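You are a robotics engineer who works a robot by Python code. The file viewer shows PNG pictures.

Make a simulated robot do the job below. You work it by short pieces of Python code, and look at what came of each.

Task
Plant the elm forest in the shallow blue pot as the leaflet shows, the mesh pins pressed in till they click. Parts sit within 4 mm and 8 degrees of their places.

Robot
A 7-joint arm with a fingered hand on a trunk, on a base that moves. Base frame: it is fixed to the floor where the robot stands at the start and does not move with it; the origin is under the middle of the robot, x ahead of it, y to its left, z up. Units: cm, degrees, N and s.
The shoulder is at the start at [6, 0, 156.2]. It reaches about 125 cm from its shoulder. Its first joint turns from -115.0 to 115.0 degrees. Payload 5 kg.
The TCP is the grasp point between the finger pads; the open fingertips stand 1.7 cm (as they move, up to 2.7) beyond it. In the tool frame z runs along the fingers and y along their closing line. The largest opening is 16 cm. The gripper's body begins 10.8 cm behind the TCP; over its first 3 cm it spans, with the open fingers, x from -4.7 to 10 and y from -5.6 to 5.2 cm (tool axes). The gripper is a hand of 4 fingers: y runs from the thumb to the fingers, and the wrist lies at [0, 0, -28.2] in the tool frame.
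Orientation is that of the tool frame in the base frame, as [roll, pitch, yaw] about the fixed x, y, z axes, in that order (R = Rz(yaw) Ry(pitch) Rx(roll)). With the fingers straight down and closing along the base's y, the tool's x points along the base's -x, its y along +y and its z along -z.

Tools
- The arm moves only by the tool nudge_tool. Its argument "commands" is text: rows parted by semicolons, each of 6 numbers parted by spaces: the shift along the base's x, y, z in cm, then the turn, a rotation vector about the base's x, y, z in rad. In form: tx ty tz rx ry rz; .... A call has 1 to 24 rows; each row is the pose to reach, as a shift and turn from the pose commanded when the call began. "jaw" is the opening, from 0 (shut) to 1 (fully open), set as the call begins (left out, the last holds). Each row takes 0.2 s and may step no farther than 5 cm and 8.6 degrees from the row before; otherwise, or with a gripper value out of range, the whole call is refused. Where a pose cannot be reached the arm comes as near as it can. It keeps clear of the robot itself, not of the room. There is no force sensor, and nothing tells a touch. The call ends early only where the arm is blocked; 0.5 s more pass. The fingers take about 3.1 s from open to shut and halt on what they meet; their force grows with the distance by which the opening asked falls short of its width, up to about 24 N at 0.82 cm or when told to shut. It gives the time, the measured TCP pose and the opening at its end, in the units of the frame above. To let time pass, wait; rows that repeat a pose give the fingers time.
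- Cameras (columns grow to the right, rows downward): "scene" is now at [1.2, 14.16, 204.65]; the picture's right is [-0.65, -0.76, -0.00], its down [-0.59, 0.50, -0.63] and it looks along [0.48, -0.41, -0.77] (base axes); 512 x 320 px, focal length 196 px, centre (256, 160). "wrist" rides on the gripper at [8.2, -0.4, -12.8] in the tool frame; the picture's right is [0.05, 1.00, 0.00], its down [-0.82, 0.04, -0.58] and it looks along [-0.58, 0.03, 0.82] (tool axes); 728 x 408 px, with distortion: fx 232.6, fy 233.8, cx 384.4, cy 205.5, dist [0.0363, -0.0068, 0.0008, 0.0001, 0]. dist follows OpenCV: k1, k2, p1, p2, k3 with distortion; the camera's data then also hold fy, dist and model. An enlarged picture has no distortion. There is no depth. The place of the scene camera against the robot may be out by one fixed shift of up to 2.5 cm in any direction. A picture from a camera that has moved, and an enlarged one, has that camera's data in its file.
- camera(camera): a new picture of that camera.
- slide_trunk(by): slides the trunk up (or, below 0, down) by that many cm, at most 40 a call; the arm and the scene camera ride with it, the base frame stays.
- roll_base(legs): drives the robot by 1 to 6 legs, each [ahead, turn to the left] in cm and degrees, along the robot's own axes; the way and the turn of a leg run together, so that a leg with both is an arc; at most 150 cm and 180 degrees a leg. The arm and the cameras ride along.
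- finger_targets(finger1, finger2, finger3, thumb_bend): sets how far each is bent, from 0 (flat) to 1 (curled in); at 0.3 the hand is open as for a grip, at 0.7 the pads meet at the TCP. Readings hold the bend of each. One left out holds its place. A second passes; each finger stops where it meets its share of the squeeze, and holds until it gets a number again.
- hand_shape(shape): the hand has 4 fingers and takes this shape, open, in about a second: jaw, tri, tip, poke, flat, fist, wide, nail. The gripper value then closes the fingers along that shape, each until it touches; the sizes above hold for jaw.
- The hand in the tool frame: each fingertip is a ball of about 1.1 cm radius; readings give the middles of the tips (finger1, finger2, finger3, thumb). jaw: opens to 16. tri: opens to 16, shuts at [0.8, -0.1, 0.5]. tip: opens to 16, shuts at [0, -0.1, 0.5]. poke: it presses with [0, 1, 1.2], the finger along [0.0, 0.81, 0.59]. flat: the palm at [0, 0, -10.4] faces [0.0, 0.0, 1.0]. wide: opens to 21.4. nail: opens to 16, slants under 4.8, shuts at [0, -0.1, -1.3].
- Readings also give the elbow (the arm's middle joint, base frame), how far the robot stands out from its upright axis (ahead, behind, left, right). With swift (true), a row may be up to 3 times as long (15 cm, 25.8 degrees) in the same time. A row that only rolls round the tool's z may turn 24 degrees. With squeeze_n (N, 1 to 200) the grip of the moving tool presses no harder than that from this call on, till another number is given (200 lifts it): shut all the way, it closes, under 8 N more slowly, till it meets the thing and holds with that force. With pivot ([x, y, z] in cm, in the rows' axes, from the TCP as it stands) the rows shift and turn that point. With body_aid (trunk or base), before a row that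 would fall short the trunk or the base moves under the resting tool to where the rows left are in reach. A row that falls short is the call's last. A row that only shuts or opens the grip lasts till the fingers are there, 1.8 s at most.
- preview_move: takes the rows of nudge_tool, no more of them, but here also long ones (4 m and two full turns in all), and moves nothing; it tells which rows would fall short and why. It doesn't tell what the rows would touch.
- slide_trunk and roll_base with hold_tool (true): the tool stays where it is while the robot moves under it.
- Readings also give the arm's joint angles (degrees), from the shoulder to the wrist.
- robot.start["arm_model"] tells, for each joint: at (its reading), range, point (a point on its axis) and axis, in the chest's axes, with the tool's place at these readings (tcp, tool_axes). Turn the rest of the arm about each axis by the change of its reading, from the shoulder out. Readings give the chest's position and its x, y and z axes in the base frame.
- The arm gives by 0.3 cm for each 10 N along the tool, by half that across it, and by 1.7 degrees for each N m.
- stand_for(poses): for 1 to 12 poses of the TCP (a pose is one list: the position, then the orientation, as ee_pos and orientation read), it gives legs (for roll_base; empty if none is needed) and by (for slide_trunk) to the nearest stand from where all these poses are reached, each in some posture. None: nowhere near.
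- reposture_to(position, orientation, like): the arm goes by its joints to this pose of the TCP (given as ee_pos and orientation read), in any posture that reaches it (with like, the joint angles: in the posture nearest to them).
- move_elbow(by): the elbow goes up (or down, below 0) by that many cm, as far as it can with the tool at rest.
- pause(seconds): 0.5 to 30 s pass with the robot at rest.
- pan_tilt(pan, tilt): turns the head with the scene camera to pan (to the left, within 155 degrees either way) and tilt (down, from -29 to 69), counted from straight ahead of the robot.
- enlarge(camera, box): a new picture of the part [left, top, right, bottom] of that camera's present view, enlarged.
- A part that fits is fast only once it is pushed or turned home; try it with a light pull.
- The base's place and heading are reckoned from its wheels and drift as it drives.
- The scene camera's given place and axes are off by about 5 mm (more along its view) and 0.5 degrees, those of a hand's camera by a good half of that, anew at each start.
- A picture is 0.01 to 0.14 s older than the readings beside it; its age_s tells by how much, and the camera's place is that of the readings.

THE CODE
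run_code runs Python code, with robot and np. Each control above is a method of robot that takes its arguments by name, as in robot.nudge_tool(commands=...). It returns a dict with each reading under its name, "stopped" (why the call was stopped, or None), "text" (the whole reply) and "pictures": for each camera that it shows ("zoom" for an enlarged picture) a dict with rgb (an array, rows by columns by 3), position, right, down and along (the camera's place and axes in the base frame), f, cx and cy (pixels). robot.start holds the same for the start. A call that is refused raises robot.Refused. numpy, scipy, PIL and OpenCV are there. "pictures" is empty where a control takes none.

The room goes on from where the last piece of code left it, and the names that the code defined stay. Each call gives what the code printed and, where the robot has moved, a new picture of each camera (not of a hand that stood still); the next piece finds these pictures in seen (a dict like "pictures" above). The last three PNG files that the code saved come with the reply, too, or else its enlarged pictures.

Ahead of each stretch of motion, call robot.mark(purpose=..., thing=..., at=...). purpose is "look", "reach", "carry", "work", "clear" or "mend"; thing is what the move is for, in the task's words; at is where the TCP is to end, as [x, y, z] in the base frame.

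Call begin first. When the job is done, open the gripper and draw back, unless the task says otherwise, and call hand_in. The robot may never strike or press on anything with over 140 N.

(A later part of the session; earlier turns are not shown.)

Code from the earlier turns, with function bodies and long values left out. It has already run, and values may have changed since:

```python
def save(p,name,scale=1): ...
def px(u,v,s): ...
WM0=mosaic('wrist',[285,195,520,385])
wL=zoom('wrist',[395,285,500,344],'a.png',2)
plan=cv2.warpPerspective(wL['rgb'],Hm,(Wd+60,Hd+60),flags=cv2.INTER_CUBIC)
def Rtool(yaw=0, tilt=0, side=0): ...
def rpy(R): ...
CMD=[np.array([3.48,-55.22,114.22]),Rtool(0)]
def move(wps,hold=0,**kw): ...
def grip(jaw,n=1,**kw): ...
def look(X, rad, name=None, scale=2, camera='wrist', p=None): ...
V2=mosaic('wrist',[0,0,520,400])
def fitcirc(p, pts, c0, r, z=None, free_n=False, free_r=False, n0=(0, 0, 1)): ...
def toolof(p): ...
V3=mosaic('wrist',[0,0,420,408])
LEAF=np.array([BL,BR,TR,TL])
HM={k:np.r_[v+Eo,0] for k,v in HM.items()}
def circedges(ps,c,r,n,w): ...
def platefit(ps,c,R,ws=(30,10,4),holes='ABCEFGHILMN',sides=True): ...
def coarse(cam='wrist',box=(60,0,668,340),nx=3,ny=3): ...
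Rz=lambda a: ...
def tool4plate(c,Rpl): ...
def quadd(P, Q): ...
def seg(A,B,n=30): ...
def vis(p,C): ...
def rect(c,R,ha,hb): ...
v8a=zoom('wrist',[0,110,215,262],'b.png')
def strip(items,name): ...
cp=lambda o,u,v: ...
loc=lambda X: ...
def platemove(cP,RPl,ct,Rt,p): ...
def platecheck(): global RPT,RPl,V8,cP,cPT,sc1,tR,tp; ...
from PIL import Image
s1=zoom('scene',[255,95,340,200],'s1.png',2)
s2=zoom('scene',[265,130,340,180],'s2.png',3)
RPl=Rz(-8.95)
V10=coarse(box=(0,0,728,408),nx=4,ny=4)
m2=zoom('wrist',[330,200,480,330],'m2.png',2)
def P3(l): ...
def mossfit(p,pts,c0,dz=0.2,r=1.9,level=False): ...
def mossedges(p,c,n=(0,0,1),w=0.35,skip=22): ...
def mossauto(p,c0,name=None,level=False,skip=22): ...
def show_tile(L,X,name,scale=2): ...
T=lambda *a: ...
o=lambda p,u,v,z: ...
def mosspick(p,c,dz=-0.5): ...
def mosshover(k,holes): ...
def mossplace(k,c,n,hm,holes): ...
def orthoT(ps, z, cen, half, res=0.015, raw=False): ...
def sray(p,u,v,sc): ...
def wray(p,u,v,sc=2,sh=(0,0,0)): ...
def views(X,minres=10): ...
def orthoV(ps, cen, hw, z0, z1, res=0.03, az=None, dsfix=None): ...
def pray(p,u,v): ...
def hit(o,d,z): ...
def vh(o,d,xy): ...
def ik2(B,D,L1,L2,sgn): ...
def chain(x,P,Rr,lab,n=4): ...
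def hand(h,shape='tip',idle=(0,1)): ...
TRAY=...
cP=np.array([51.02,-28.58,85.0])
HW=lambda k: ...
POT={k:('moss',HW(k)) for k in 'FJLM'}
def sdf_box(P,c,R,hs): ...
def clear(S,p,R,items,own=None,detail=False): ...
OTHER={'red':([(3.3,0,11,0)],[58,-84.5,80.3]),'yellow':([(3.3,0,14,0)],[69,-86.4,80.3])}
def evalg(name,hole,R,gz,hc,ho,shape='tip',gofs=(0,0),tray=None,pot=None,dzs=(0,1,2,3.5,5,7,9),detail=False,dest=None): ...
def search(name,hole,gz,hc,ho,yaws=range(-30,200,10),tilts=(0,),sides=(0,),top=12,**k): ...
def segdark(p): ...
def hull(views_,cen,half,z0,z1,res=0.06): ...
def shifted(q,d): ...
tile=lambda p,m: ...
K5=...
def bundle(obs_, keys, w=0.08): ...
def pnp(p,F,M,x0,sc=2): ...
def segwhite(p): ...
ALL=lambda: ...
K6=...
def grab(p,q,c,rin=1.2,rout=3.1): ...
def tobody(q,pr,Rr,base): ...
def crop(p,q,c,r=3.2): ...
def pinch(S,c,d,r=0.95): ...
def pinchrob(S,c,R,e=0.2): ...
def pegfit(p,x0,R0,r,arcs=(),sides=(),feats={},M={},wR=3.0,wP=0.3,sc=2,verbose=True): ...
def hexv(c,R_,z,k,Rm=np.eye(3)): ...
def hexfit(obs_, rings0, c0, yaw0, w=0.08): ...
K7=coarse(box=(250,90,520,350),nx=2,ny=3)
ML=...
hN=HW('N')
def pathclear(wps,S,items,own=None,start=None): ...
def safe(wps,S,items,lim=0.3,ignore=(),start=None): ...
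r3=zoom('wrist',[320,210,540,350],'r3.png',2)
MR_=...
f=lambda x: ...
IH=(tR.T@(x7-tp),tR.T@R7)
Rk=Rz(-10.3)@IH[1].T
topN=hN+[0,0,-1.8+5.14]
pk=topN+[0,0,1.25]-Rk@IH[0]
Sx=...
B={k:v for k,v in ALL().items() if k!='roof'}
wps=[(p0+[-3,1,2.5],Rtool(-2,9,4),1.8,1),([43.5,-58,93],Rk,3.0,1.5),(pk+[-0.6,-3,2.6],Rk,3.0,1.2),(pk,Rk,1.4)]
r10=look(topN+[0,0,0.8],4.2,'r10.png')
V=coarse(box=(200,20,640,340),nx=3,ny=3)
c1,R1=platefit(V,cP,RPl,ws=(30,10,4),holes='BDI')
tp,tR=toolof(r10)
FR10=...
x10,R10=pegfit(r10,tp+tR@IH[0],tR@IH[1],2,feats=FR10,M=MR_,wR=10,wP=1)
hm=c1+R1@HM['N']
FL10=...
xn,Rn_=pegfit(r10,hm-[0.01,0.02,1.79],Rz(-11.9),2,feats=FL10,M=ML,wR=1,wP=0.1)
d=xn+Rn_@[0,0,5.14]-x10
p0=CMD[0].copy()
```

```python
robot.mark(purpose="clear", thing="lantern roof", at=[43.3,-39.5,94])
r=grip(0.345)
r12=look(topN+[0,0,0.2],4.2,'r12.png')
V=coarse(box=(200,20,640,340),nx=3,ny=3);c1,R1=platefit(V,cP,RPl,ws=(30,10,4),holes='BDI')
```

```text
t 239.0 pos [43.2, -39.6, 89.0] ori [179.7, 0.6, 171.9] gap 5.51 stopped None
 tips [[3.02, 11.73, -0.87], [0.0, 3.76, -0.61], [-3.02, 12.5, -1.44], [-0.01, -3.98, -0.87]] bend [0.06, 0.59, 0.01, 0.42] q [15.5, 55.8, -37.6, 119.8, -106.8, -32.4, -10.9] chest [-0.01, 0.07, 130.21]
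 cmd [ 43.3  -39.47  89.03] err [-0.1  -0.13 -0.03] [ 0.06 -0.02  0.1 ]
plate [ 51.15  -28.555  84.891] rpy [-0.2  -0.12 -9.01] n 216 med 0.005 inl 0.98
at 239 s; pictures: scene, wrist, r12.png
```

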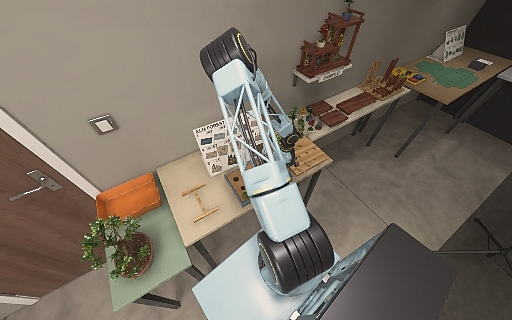

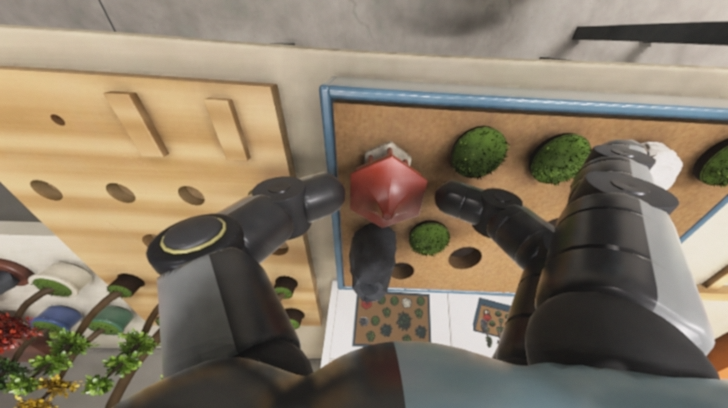

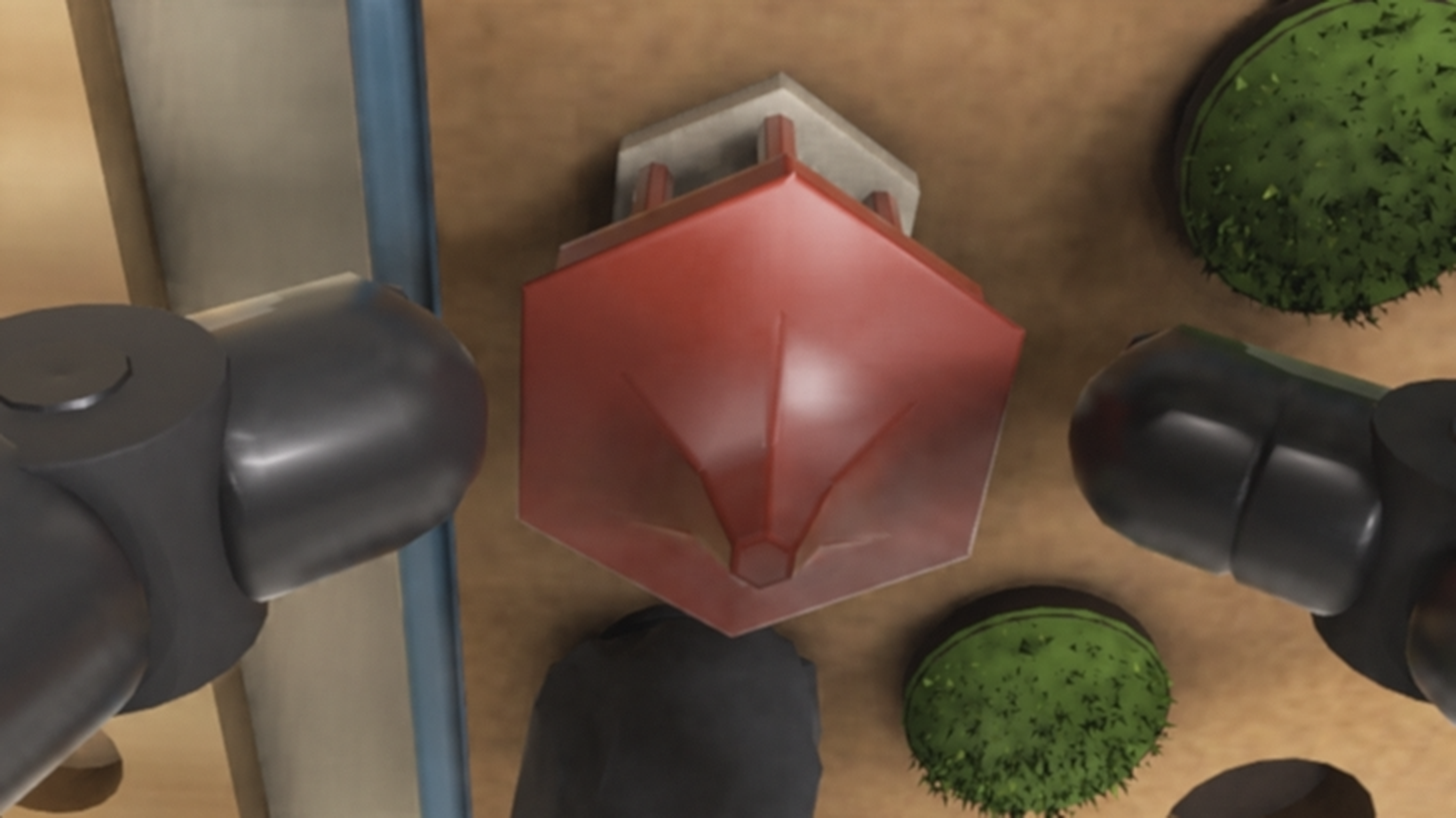

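```python
hm=c1+R1@HM['N']
FR12=dict(t3=(794,173),t2=(1026,332),t1=(971,556),t0=(732,636),t5=(518,519),t4=(524,287),b3=(789,152),b4=(560,246),f=(763,563))
x12,R12=pegfit(r12,hm+[0,0,3.34],Rz(-10.3),2,feats=FR12,M=MR_,wR=10,wP=1)
del TRAY['roof'];POT['R']=('roof',HW('N')+[0,0,3.34])
# small tree seen from two sides
a=orthoV(K7,[59.63,-68.12],3,80,95,res=0.02,az=-8.4)
b=orthoV([m2],[59.63,-68.12],3,80,95,res=0.02)
c_=orthoV([K6[3]],[61.5,-54.95],3,80,95,res=0.02)
d_=orthoV([s2,s1],[59.63,-68.12],3,80,95,res=0.02,dsfix=True)
e_=orthoV(V3,[59.63,-68.12],3,80,95,res=0.02,az=-8.4)
Image.fromarray(np.hstack([a,e_,b,c_,d_])).save('a.png')
for p,X in ((K7[0],[59.63,-68.12]),(m2,[59.63,-68.12]),(K6[3],[61.5,-54.95]),(s2,[59.63,-68.12])):
    d=np.array(X)-np.array(p['position'])[:2];print(np.round(p['position'],1),np.degrees(np.arctan2(d[1],d[0])).round(1))
```

```text
peg [ 43.475 -39.684  88.309] d [-0.02 -0.04  0.05] axis [-0.01  -0.001  1.   ] rpy [  0.2  -0.6 -11.4] res 0.53
[ 44.5 -66.5 101. ] -6.1
[ 38.6 -78.2 103. ] 25.7
[ 58.5 -64.6 100.6] 73.0
[  1.2  14.2 178.7] -54.6
at 239 s; pictures: a.png
```

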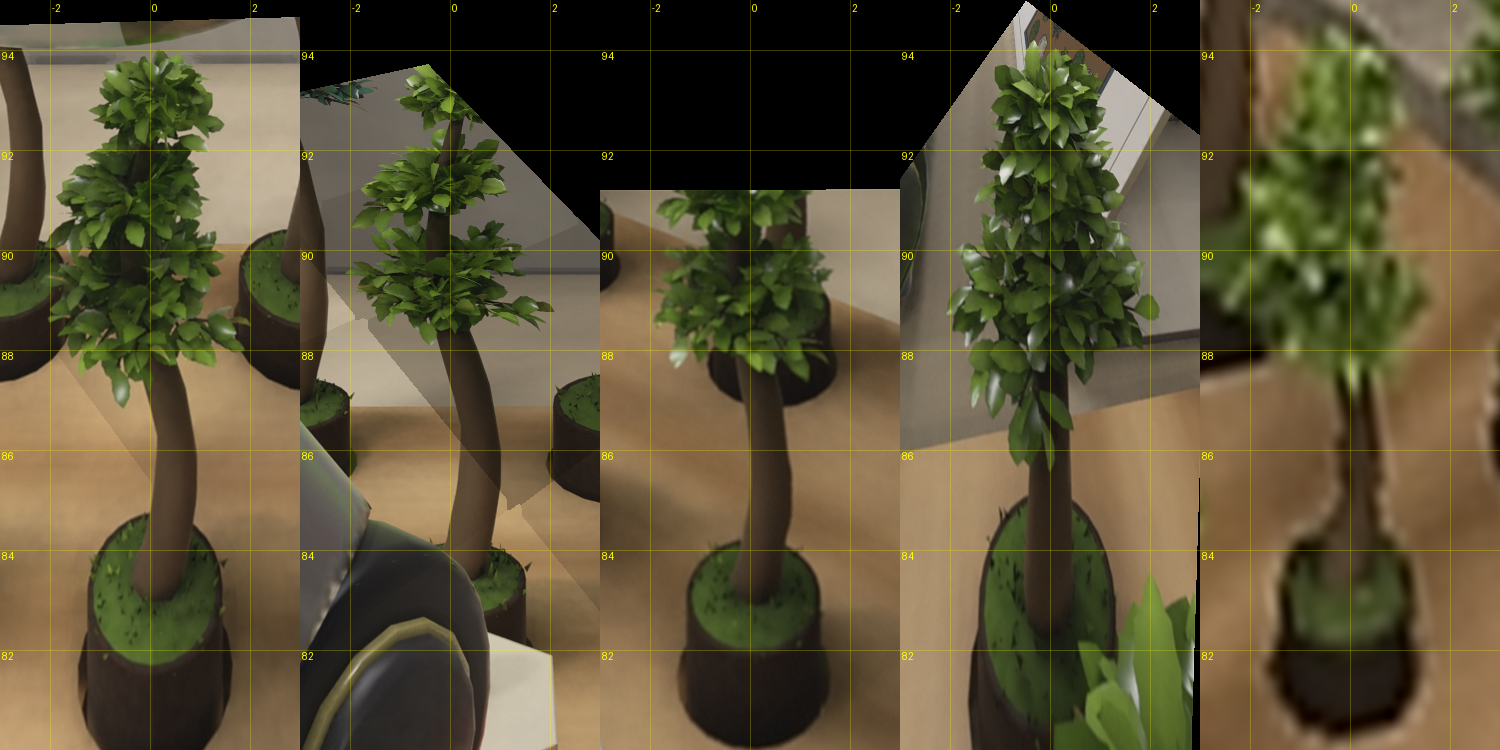

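```python
def plugfit(p,pts,c0,r,z,free_r=True,sc=2):
    c,n,rr,e=fitcirc(p,[px(u,v,sc) for u,v in pts],np.r_[c0,z],r,z=z,free_r=free_r);return c.round(2),round(rr,2),round(e,3)
print('big hole',plugfit(r3,[(372,413),(400,398),(440,391),(475,389),(515,396),(548,415),(564,440),(565,460)],[66.4,-73.4],2.15,81.65))
print('m2 hole',plugfit(r3,[(806,490),(860,430),(900,420),(940,421),(968,432),(982,455)],[68,-64.6],1.8,81.65))
print('s4 hole',plugfit(r3,[(270,160),(272,125),(295,95),(330,80),(370,76),(410,84),(440,105),(457,135),(456,160)],[58.7,-74.7],1.53,81.65))
a=orthoV(K7,[66.9,-73.4],4.5,80,105,res=0.03,az=-8.4)
b=orthoV(WM0,[66.9,-73.4],4.5,80,105,res=0.03,az=-8.4)
c_=orthoV([s1],[66.9,-73.4],4.5,80,105,res=0.03,dsfix=True)
d_=orthoV(WM0,[68.3,-64.7],4.5,80,105,res=0.03,az=-8.4)
e_=orthoV([s1],[68.3,-64.7],4.5,80,105,res=0.03,dsfix=True)
Image.fromarray(np.hstack([a,b,c_,d_,e_])).save('a.png')
```

```text
big hole (array([ 66.75, -73.64,  81.65]), np.float64(2.17), np.float64(0.007))
m2 hole (array([ 68.  , -64.79,  81.65]), np.float64(1.78), np.float64(0.005))
s4 hole (array([ 58.51, -74.93,  81.65]), np.float64(1.51), np.float64(0.005))
at 239 s; pictures: a.png
```

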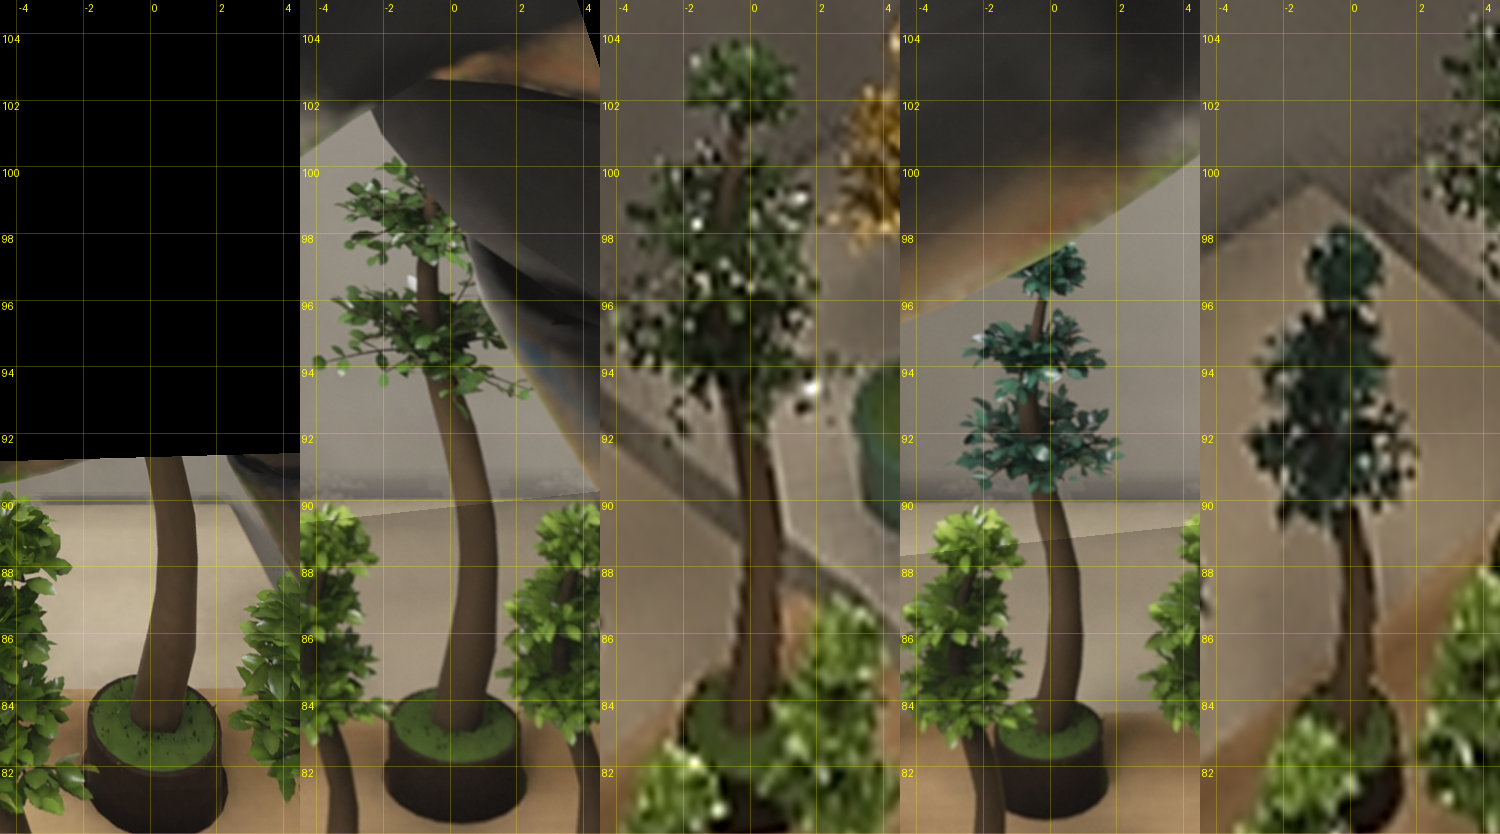

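```python
for nm in ['plan','wL','v8a']:
    v=globals()[nm]; print(nm,type(v), (v.shape if hasattr(v,'shape') else (list(v.keys()) if isinstance(v,dict) else len(v))))
def sv(v,name,sc=1):
    if isinstance(v,dict): save(v,name,sc)
    elif isinstance(v,list): save(v[0],name,sc)
    elif isinstance(v,np.ndarray): Image.fromarray(v).save(name)
    else: v.save(name)
sv(plan,'a.png',2); sv(v8a,'b.png',2)
z=look([58,-48,86],22,'c.png',3,camera='scene')
```

```text
plan <class 'numpy.ndarray'> (672, 1032, 3)
wL <class 'dict'> ['position', 'right', 'down', 'along', 'f', 'cx', 'cy', 'age_s', 'rgb']
v8a <class 'dict'> ['position', 'right', 'down', 'along', 'f', 'cx', 'cy', 'age_s', 'rgb']
at 239 s; pictures: a.png, b.png, c.png
```

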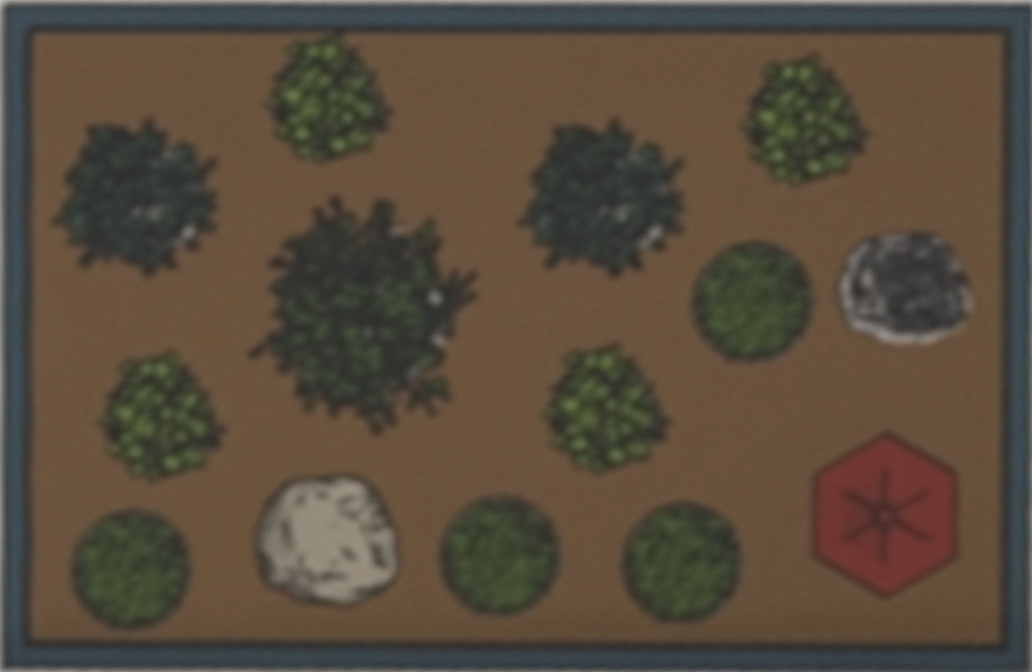

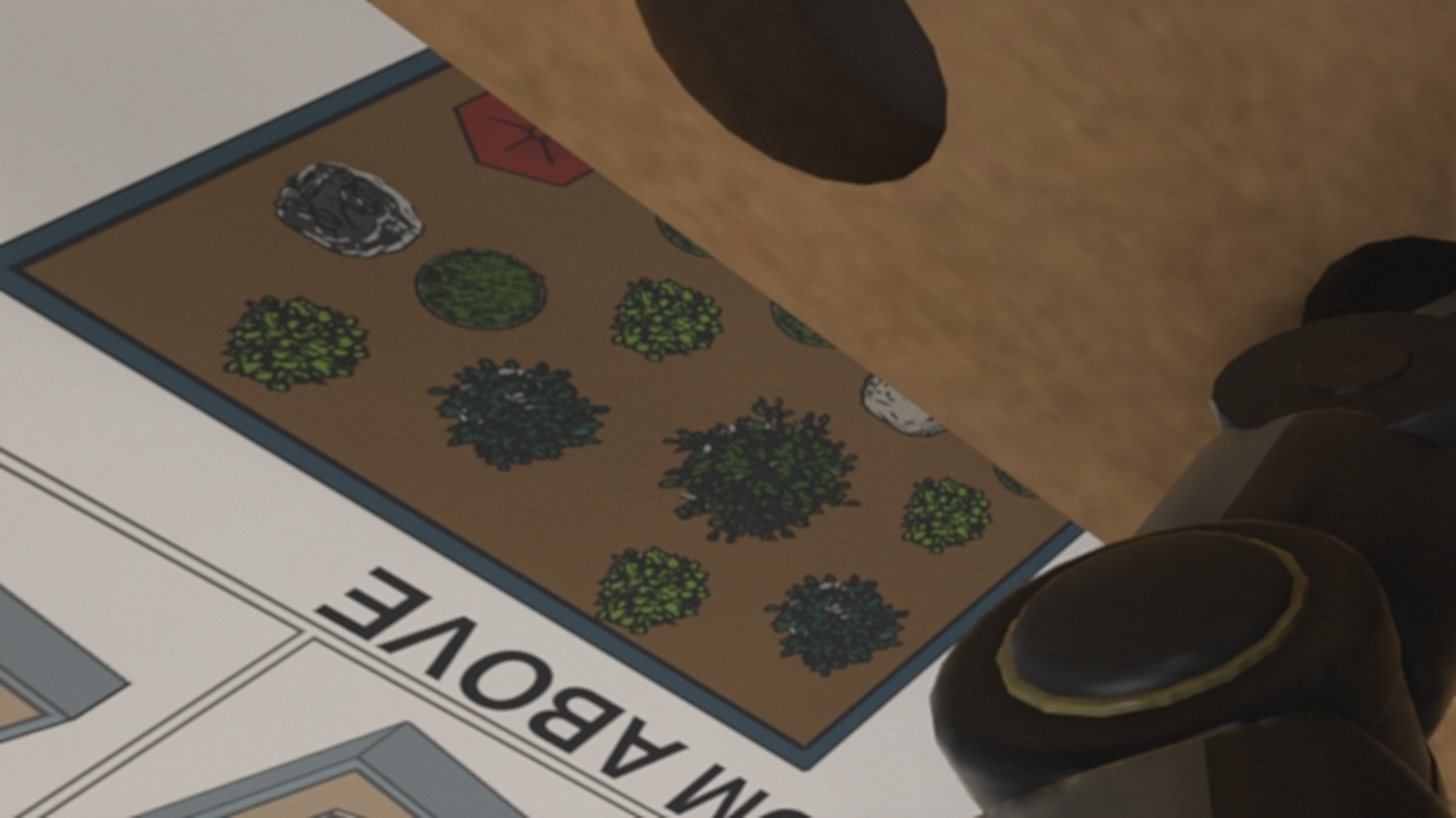

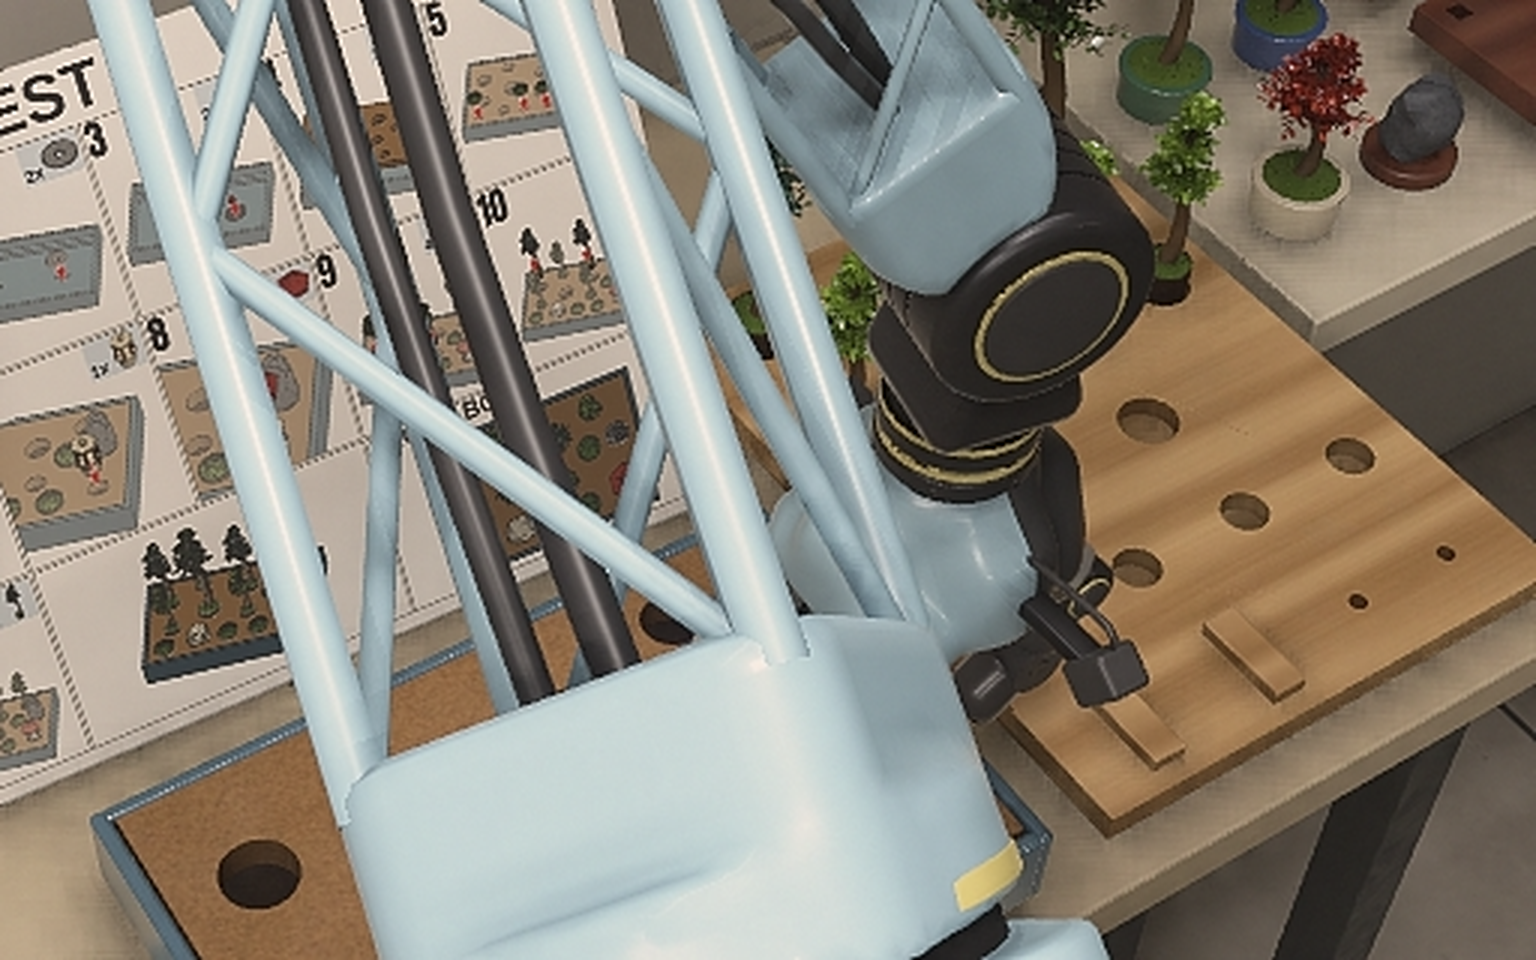

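```python
print(LEAF if not isinstance(LEAF,np.ndarray) else LEAF.round(1))
save(wL,'a.png',2)
import glob,os
print(sorted([(os.path.getmtime(f),f) for f in glob.glob('*.png')])[:80])
print(views(np.array([70,-33,88.]),6)[:30])
```

```text
[[ 71.2  -7.8  80.4]
 [ 63.2 -49.3  80.4]
 [ 77.8 -51.6 107.4]
 [ 85.9 -11.3 107.7]]
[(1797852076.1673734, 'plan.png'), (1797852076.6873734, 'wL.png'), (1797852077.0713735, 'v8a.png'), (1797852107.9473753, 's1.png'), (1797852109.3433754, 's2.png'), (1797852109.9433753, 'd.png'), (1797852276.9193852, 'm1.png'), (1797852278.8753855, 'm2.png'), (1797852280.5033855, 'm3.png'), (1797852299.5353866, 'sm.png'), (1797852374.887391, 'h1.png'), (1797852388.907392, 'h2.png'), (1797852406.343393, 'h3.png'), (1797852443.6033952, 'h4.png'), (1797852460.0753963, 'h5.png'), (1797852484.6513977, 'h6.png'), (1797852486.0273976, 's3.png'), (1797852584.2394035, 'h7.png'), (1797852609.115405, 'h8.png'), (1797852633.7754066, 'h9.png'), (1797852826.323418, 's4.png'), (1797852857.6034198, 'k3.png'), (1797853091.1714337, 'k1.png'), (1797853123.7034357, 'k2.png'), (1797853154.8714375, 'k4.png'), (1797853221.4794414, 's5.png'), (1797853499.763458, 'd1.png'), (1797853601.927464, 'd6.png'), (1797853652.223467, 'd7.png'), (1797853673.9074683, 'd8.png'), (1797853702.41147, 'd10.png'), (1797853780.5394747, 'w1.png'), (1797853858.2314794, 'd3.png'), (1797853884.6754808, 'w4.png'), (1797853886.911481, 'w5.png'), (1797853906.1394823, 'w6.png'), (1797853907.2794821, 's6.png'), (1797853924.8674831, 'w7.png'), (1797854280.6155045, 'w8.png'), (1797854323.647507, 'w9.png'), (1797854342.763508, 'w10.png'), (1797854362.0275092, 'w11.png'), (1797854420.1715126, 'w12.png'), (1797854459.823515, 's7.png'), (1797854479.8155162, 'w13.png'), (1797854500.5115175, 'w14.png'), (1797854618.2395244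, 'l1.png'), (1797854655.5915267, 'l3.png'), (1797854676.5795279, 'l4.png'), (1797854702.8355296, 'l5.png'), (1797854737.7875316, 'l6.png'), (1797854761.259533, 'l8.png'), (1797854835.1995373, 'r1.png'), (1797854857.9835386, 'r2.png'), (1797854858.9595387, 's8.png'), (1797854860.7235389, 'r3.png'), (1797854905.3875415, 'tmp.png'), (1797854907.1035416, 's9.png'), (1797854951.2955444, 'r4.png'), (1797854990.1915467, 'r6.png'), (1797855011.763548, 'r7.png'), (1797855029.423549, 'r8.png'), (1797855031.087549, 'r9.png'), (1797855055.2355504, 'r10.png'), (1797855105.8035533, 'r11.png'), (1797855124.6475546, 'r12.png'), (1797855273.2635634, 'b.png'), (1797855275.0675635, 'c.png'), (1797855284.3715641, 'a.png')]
[(43.7, 46, -15, 'V5', 1), (33.7, 37, -2, 'V9', 2), (30.9, 19, 35, 'V2', 20), (30.8, 19, 35, 'V2', 19), (30.5, 22, -2, 'V8', 2), (18.7, 27, 17, 'wL', 0), (16.3, 27, 17, 'WM0', 5), (16.1, 15, 55, 'V10', 11), (15.0, 54, -34, 'sL2', 0), (10.2, 46, -15, 'v5c', 0), (8.2, 54, -34, 'sA', 0), (8.2, 54, -34, 'SM0', 1), (7.7, 19, 5, 'w', 0), (7.4, 47, -34, 'z', 0), (7.3, 37, -2, 'pW', 0), (7.2, 28, 71, 'cur', 0), (6.8, 54, -34, 'sL', 0)]
at 239 s; pictures: a.png
```

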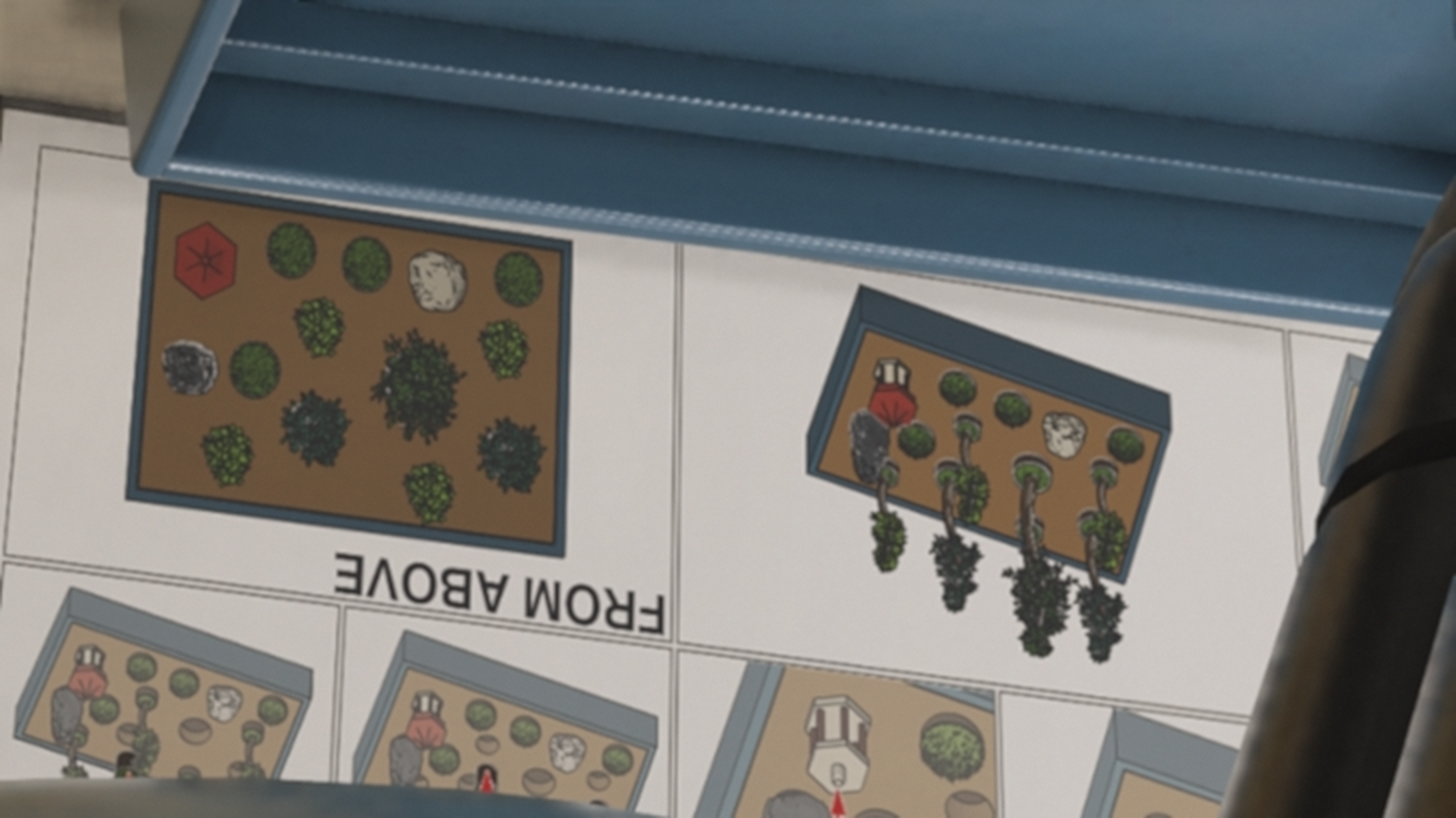

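```python
TRAY['s3']=('small',[59.6,-68.15,81.65]);TRAY['s4']=('small',[58.55,-74.85,81.65]);TRAY['m1']=('medium',[69.2,-56.7,81.65]);TRAY['m2']=('medium',[68.05,-64.78,81.65]);TRAY['big']=('large',[66.8,-73.6,81.65])
GT={'small':(3.85,-0.47,0.42),'medium':(5.1,-0.5,0.5),'large':(6.3,-0.8,0.6)}  # grip height over tray top, b offset, trunk radius
def evalt(name,hole,R,tray,pot,ho=None,gz=None,detail=False,shape='tip'):
    kind,c=tray[name];c=np.array(c);g0,ob,rt=GT[kind];gz=g0 if gz is None else gz
    ho=rt+0.8 if ho is None else ho
    zt=0.48 if shape=='tip' else -1.28
    g=np.r_[ob*RPl[:2,1],gz]-R@[0,-0.15,zt]
    So,Sc=hand(ho,shape,(0,)),hand(rt,shape)
    A={**tray,**pot,**OTHER};B={k:v for k,v in A.items() if k!=name};d=HW(hole)-[0,0,0.6];B2={**B,name:(kind,d)}
    def ret(p,items):
        best=None
        h=-R[:,2].copy();h[2]=0;h/=max(np.linalg.norm(h),1e-6)
        for el in (15,30,45,60):
            u=h*np.cos(np.radians(el))+np.array([0,0,np.sin(np.radians(el))])
            m=min(min(clear(So,p+u*s,R,items,name)) if s>1 else clear(So,p+u*s,R,items,name)[0] for s in (0,1.5,3,5,7))
            if best is None or m>best[0]+0.02: best=(m,el)
        return best
    a=ret(c+g,A);b=ret(d+g,B2)
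    cp=min(clear(Sc,c+g+[0,0,z],R,B)[0] for z in (0,2))
    cq=min(clear(Sc,d+g+[0,0,z],R,B)[0] for z in (0,2,4))
    own=clear(Sc,c+g,R,A,name)[1]
    if detail:
        print(' pick open',clear(So,c+g,R,A,name,True));print(' pick shut',clear(Sc,c+g,R,A,name,True));print(' place open',clear(So,d+g,R,B2,name,True));print(' place shut',clear(Sc,d+g,R,B2,name,True))
    return round(min(a[0],cp),2),round(min(b[0],cq),2),round(own,2),a[1],b[1]
def searcht(name,hole,tray,pot,yaws=(-39,-24,-9,6,21),tilts=(25,35,45,55),sides=(0,10,20),top=5):
    o=[]
    for y in yaws:
        for t in tilts:
            for s in sides:
                e=evalt(name,hole,Rtool(y,t,s),tray,pot);o.append((min(e[:3]),y,t,s,e))
    o.sort(reverse=True)
    for x in o[:top]: print('  ',x)
    return o
import time
t0=time.time()
tr=dict(TRAY);po=dict(POT)
for name,hole in [('s1','A'),('s2','B'),('s3','I'),('s4','H'),('m1','D'),('m2','C'),('big','E')]:
    print(name,hole)
    for t in (25,35,45): print('   base',t,evalt(name,hole,Rtool(-9,t,0),tr,po))
    po[hole]=(tr[name][0],HW(hole)-[0,0,0.6]);del tr[name]
print(time.time()-t0)
```

```text
s1 A
   base 25 (-1.27, 0.97, 0.22, 30, 15)
   base 35 (-0.74, 0.69, 0.44, 45, 15)
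   base 45 (-1.26, 0.26, 0.61, 45, 15)
s2 B
   base 25 (-1.3, 0.08, 0.22, 15, 60)
   base 35 (-0.74, -0.08, 0.44, 15, 60)
   base 45 (-0.25, -0.51, 0.61, 15, 60)
s3 I
   base 25 (-1.29, -1.26, 0.22, 15, 15)
   base 35 (-0.75, -1.29, 0.44, 15, 15)
   base 45 (-0.24, -1.3, 0.61, 15, 15)
s4 H
   base 25 (-0.32, 0.64, 0.22, 15, 30)
   base 35 (0.38, 0.77, 0.44, 15, 30)
   base 45 (0.86, 0.91, 0.61, 15, 30)
m1 D
   base 25 (-1.31, -1.78, 0.0, 30, 45)
   base 35 (-1.29, -1.55, 0.38, 15, 45)
   base 45 (-1.49, -1.67, 0.61, 15, 45)
m2 C
   base 25 (-1.72, 0.22, 0.0, 15, 45)
   base 35 (-1.02, 0.22, 0.38, 15, 45)
   base 45 (-0.21, -0.15, 0.61, 15, 45)
big E
   base 25 (-0.21, -2.05, -1.45, 45, 15)
   base 35 (1.25, -2.05, 0.09, 15, 15)
   base 45 (0.98, -2.04, 0.69, 30, 15)
1.2728888988494873
at 239 s; pictures: none, as the robot has not moved
```

```python
print(hand(0.42,'tip',(0,)).round(1)[:40])
tr=dict(TRAY);po=dict(POT)
for name,hole in [('s1','A'),('s2','B'),('s3','I'),('s4','H'),('m1','D'),('m2','C'),('big','E')]:
    print(name,hole)
    evalt(name,hole,Rtool(-9,40,0),tr,po,detail=True)
    o=searcht(name,hole,tr,po,yaws=(-54,-39,-24,-9,6,21,36),tilts=(30,40,50,60),sides=(-10,0,10,20,30),top=4)
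    po[hole]=(tr[name][0],HW(hole)-[0,0,0.6]);del tr[name]
```

```text
[[  0.   -1.7   0.4   1.2   1.5]
 [  0.   -2.   -0.2   1.2   1.5]
 [  0.   -2.3  -0.8   1.3   1. ]
 [  0.   -2.6  -1.4   1.3   1. ]
 [  0.   -2.9  -2.    1.4   1. ]
 [  0.   -3.6  -2.8   1.5   1. ]
 [  0.   -4.3  -3.6   1.5   1. ]
 [  0.   -4.9  -4.4   1.6   1. ]
 [  0.   -5.6  -5.2   1.7   1. ]
 [  0.   -5.2  -6.7   1.7   1. ]
 [  0.   -4.8  -8.1   1.8   1. ]
 [  0.   -4.3  -9.6   1.8   1. ]
 [  0.   -3.9 -11.    1.8   1. ]
 [  0.    1.5   0.6   1.1   2.5]
 [  0.    2.    0.    1.1   2.5]
 [  0.    2.4  -0.6   1.1   2. ]
 [  0.    2.9  -1.1   1.2   2. ]
 [  0.    3.4  -1.6   1.2   2. ]
 [  0.    3.7  -2.6   1.2   2. ]
 [  0.    4.1  -3.5   1.3   2. ]
 [  0.    4.4  -4.5   1.3   2. ]
 [  0.    4.8  -5.4   1.4   2. ]
 [  0.    4.7  -6.8   1.4   2. ]
 [  0.    4.7  -8.2   1.5   2. ]
 [  0.    4.7  -9.6   1.6   2. ]
 [  0.    4.7 -11.    1.6   2. ]
 [  3.   12.4  -1.4   1.1   3.5]
 [  3.   11.8  -2.2   1.1   3. ]
 [  3.   11.2  -3.    1.2   3. ]
 [  3.   10.5  -3.8   1.2   3. ]
 [  3.    9.7  -4.9   1.3   3. ]
 [  3.    8.8  -5.9   1.3   3. ]
 [  3.    8.   -7.    1.4   3. ]
 [  3.    6.9  -8.3   1.5   3. ]
 [  3.    5.8  -9.7   1.5   3. ]
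 [  3.    4.7 -11.    1.6   3. ]
 [ -3.   12.4  -1.4   1.1   3.5]
 [ -3.   11.8  -2.2   1.1   3. ]
 [ -3.   11.2  -3.    1.2   3. ]
 [ -3.   10.5  -3.8   1.2   3. ]]
s1 A
 pick open [(-1.02, 'pot', 3), (-0.46, 's2', 1), (1.03, 's1', 2), (2.69, 'leaf', 3)]
 pick shut [(-1.02, 'pot', 3), (-0.19, 's2', 1), (0.56, 's1', 2), (1.08, 'leaf', 3)]
 place open [(1.03, 's1', 2), (1.95, 'pot', 3), (3.95, 'K', 5), (6.18, 'L', 5)]
 place shut [(0.47, 'pot', 3), (0.56, 's1', 2), (3.95, 'K', 5), (5.17, 'table', 3)]
   (0.06, -24, 40, 10, (0.25, 0.61, 0.06, 30, 15))
   (0.01, -24, 50, 10, (0.01, 0.88, 0.44, 45, 15))
   (-0.03, -24, 50, 20, (-0.03, 0.56, 0.14, 30, 15))
   (-0.04, -39, 50, 20, (-0.04, 0.48, 0.08, 30, 15))
s2 B
 pick open [(-0.49, 's3', 1), (0.89, 'pot', 3), (1.03, 's2', 2), (2.4, 'leaf', 3)]
 pick shut [(-0.21, 's3', 1), (0.56, 's2', 2), (0.89, 'pot', 3), (1.07, 'tray', 3)]
 place open [(0.13, 'G', 1), (0.92, 'A', 3), (1.03, 's2', 2), (1.43, 'R', 5)]
 place shut [(-0.27, 'G', 1), (0.47, 'pot', 3), (0.56, 's2', 2), (0.92, 'A', 3)]
   (-0.49, -9, 40, 0, (-0.49, -0.27, 0.56, 15, 60))
   (-0.53, -24, 40, 20, (-0.27, -0.53, -0.33, 15, 60))
   (-0.61, -9, 50, 10, (-0.61, -0.51, 0.52, 15, 60))
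   (-0.62, -9, 30, -10, (-0.27, -0.62, 0.16, 30, 60))
s3 I
 pick open [(-0.49, 's4', 1), (1.03, 's3', 2), (2.33, 'tray', 3), (3.46, 'm1', 3)]
 pick shut [(-0.2, 's4', 1), (0.56, 's3', 2), (1.07, 'tray', 3), (2.42, 'table', 3)]
 place open [(-0.29, 'K', 3), (0.59, 'R', 1), (1.03, 's3', 2), (1.73, 'pot', 3)]
 place shut [(-1.46, 'K', 3), (0.47, 'pot', 3), (0.56, 's3', 2), (1.0, 'R', 1)]
   (0.36, -54, 60, 30, (0.61, 0.61, 0.36, 15, 15))
   (0.19, -39, 50, 10, (0.19, 0.83, 0.41, 15, 15))
   (0.08, -39, 50, 20, (0.48, 0.27, 0.08, 15, 15))
   (0.06, -24, 40, 10, (0.3, 0.22, 0.06, 15, 15))
s4 H
 pick open [(0.71, 'red', 1), (1.03, 's4', 2), (2.33, 'tray', 3), (3.49, 'm2', 3)]
 pick shut [(0.56, 's4', 2), (0.94, 'red', 1), (1.07, 'tray', 3), (2.42, 'table', 3)]
 place open [(1.03, 's4', 2), (1.13, 'K', 1), (2.11, 'pot', 1), (2.8, 'J', 2)]
 place shut [(0.56, 's4', 2), (1.43, 'K', 1), (2.11, 'pot', 1), (2.74, 'J', 2)]
   (0.64, -9, 50, 0, (0.66, 0.83, 0.64, 15, 30))
   (0.56, -9, 40, 0, (0.71, 0.84, 0.56, 15, 30))
   (0.55, -24, 50, 0, (0.55, 0.65, 0.63, 15, 15))
   (0.34, -24, 50, 10, (0.88, 0.34, 0.44, 15, 30))
m1 D
 pick open [(-1.41, 'leaf', 3), (-0.29, 'm2', 1), (1.05, 'm1', 2), (3.96, 'tray', 1)]
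 pick shut [(-1.44, 'leaf', 3), (-0.05, 'm2', 1), (0.58, 'm1', 1), (3.67, 'table', 3)]
 place open [(0.26, 'I', 4), (0.31, 'A', 3), (0.81, 'G', 1), (1.05, 'm1', 2)]
 place shut [(-1.51, 'A', 3), (0.26, 'I', 4), (0.58, 'm1', 1), (1.11, 'G', 1)]
   (-1.06, 6, 60, -10, (-1.06, 0.08, 0.64, 15, 60))
   (-1.1, 6, 60, 0, (-1.1, -1.01, 0.7, 15, 60))
   (-1.26, -24, 50, 20, (-1.26, -0.82, 0.22, 15, 45))
   (-1.29, -39, 60, 30, (-1.29, -0.76, 0.68, 15, 45))
m2 C
 pick open [(0.5, 'big', 1), (1.05, 'm2', 2), (1.14, 'leaf', 3), (3.58, 'tray', 3)]
 pick shut [(0.58, 'm2', 1), (0.64, 'big', 1), (1.14, 'leaf', 3), (2.32, 'tray', 3)]
 place open [(0.15, 'H', 4), (1.05, 'm2', 2), (1.55, 'A', 1), (3.36, 'pot', 1)]
 place shut [(0.15, 'H', 4), (0.58, 'm2', 1), (1.99, 'A', 1), (3.36, 'pot', 1)]
   (0.22, 6, 60, -10, (0.37, 0.22, 0.64, 15, 45))
   (0.15, -9, 60, 0, (1.03, 0.15, 0.69, 15, 45))
   (0.14, -9, 50, 0, (0.23, 0.14, 0.64, 15, 45))
   (0.14, -24, 60, 10, (0.7, 0.14, 0.73, 15, 45))
big E
 pick open [(1.0, 'big', 2), (1.36, 'red', 1), (4.62, 'yellow', 1), (4.78, 'tray', 3)]
 pick shut [(0.66, 'big', 2), (1.8, 'red', 1), (3.52, 'tray', 3), (4.85, 'yellow', 1)]
 place open [(-2.03, 'I', 1), (-0.38, 'H', 2), (0.98, 'C', 3), (1.0, 'big', 2)]
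 place shut [(-1.61, 'I', 1), (-1.39, 'H', 3), (-0.99, 'C', 3), (0.66, 'big', 2)]
   (-0.95, 6, 40, 30, (-0.45, -0.95, -0.45, 30, 60))
   (-1.1, 36, 40, -10, (1.14, -1.1, 0.58, 30, 60))
   (-1.14, 6, 30, 20, (-0.33, -1.03, -1.14, 30, 60))
   (-1.18, 21, 50, 10, (0.13, -1.18, 0.75, 30, 60))
at 239 s; pictures: none, as the robot has not moved
```

```python
for k in ['s1','s2','s3','s4','m1','m2','big']:
    c=np.array(TRAY[k][1]);zz={'small':91.5,'medium':94.5,'large':98.5}[TRAY[k][0]]
    print(k,views(np.r_[c[:2],zz],12)[:9])
```

```text
s1 [(69.3, 67, 79, 'K5', 0), (50.7, 42, 73, 'K6', 3), (47.5, 23, 7, 'V2', 11), (26.5, 19, 46, 'V10', 11), (22.5, 29, 27, 'K2', 2), (18.6, 28, 1, 'wD', 0), (18.3, 67, 79, 'cur', 0), (17.1, 42, 73, 'K6', 6), (14.8, 51, -49, 'sL2', 0)]
s2 [(103.7, 82, -89, 'K5', 1), (76.5, 68, 57, 'K6', 2), (55.3, 29, 17, 'K7', 5), (51.6, 13, 9, 'V3', 13), (49.9, 24, -7, 'V2', 4), (30.8, 23, 37, 'V10', 11), (23.7, 68, 57, 'K6', 6), (18.9, 28, -5, 'WM0', 1), (18.8, 28, -5, 'wD', 0)]
s3 [(59.6, 32, -6, 'K7', 5), (59.6, 32, -6, 'K7', 2), (54.8, 14, -6, 'V3', 6), (54.7, 14, -6, 'V3', 5), (35.6, 26, 26, 'V10', 7), (18.9, 28, -11, 'WM0', 1), (18.8, 28, -11, 'wD', 0)]
s4 [(56.5, 30, -31, 'K7', 2), (39.8, 30, 10, 'V10', 7), (18.8, 28, -17, 'WM0', 1), (18.7, 28, -17, 'wD', 0), (12.2, 38, -98, 'cur', 0)]
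m1 [(40.4, 14, 3, 'V2', 6), (40.3, 14, 3, 'V2', 5), (39.6, 14, 3, 'V2', 13), (39.5, 14, 3, 'V2', 12), (17.6, 24, -1, 'WM0', 2), (17.4, 24, -1, 'wD', 0), (15.9, 25, 37, 'K6', 6)]
m2 [(17.7, 24, -7, 'WM0', 2), (17.5, 24, -7, 'wD', 0)]
big [(17.9, 21, -14, 'WM0', 2), (17.7, 21, -14, 'wD', 0)]
at 239 s; pictures: none, as the robot has not moved
```

```python
a=orthoV([V3[13]]+V3,TRAY['s2'][1],4,80,96,res=0.02)
b=orthoV([V3[6]]+V3,TRAY['s3'][1],4,80,96,res=0.02)
c=orthoV([K7[5]]+K7,TRAY['s3'][1],4,80,96,res=0.02)
d=orthoV([V10[11]]+V10,TRAY['s1'][1],4,80,96,res=0.02)
Image.fromarray(np.hstack([a,b,c,d])).save('a.png')
a=orthoV([V2[6]]+V2,TRAY['m1'][1],5,80,105,res=0.025)
b=orthoV([WM0[2]]+WM0,TRAY['m2'][1],5,80,105,res=0.025)
c=orthoV([WM0[2]]+WM0,TRAY['big'][1],6,80,105,res=0.025)
Image.fromarray(np.hstack([a,b,c])).save('b.png')
save(K5[1],'c.png',2)
```

```text
at 239 s; pictures: a.png, b.png, c.png
```

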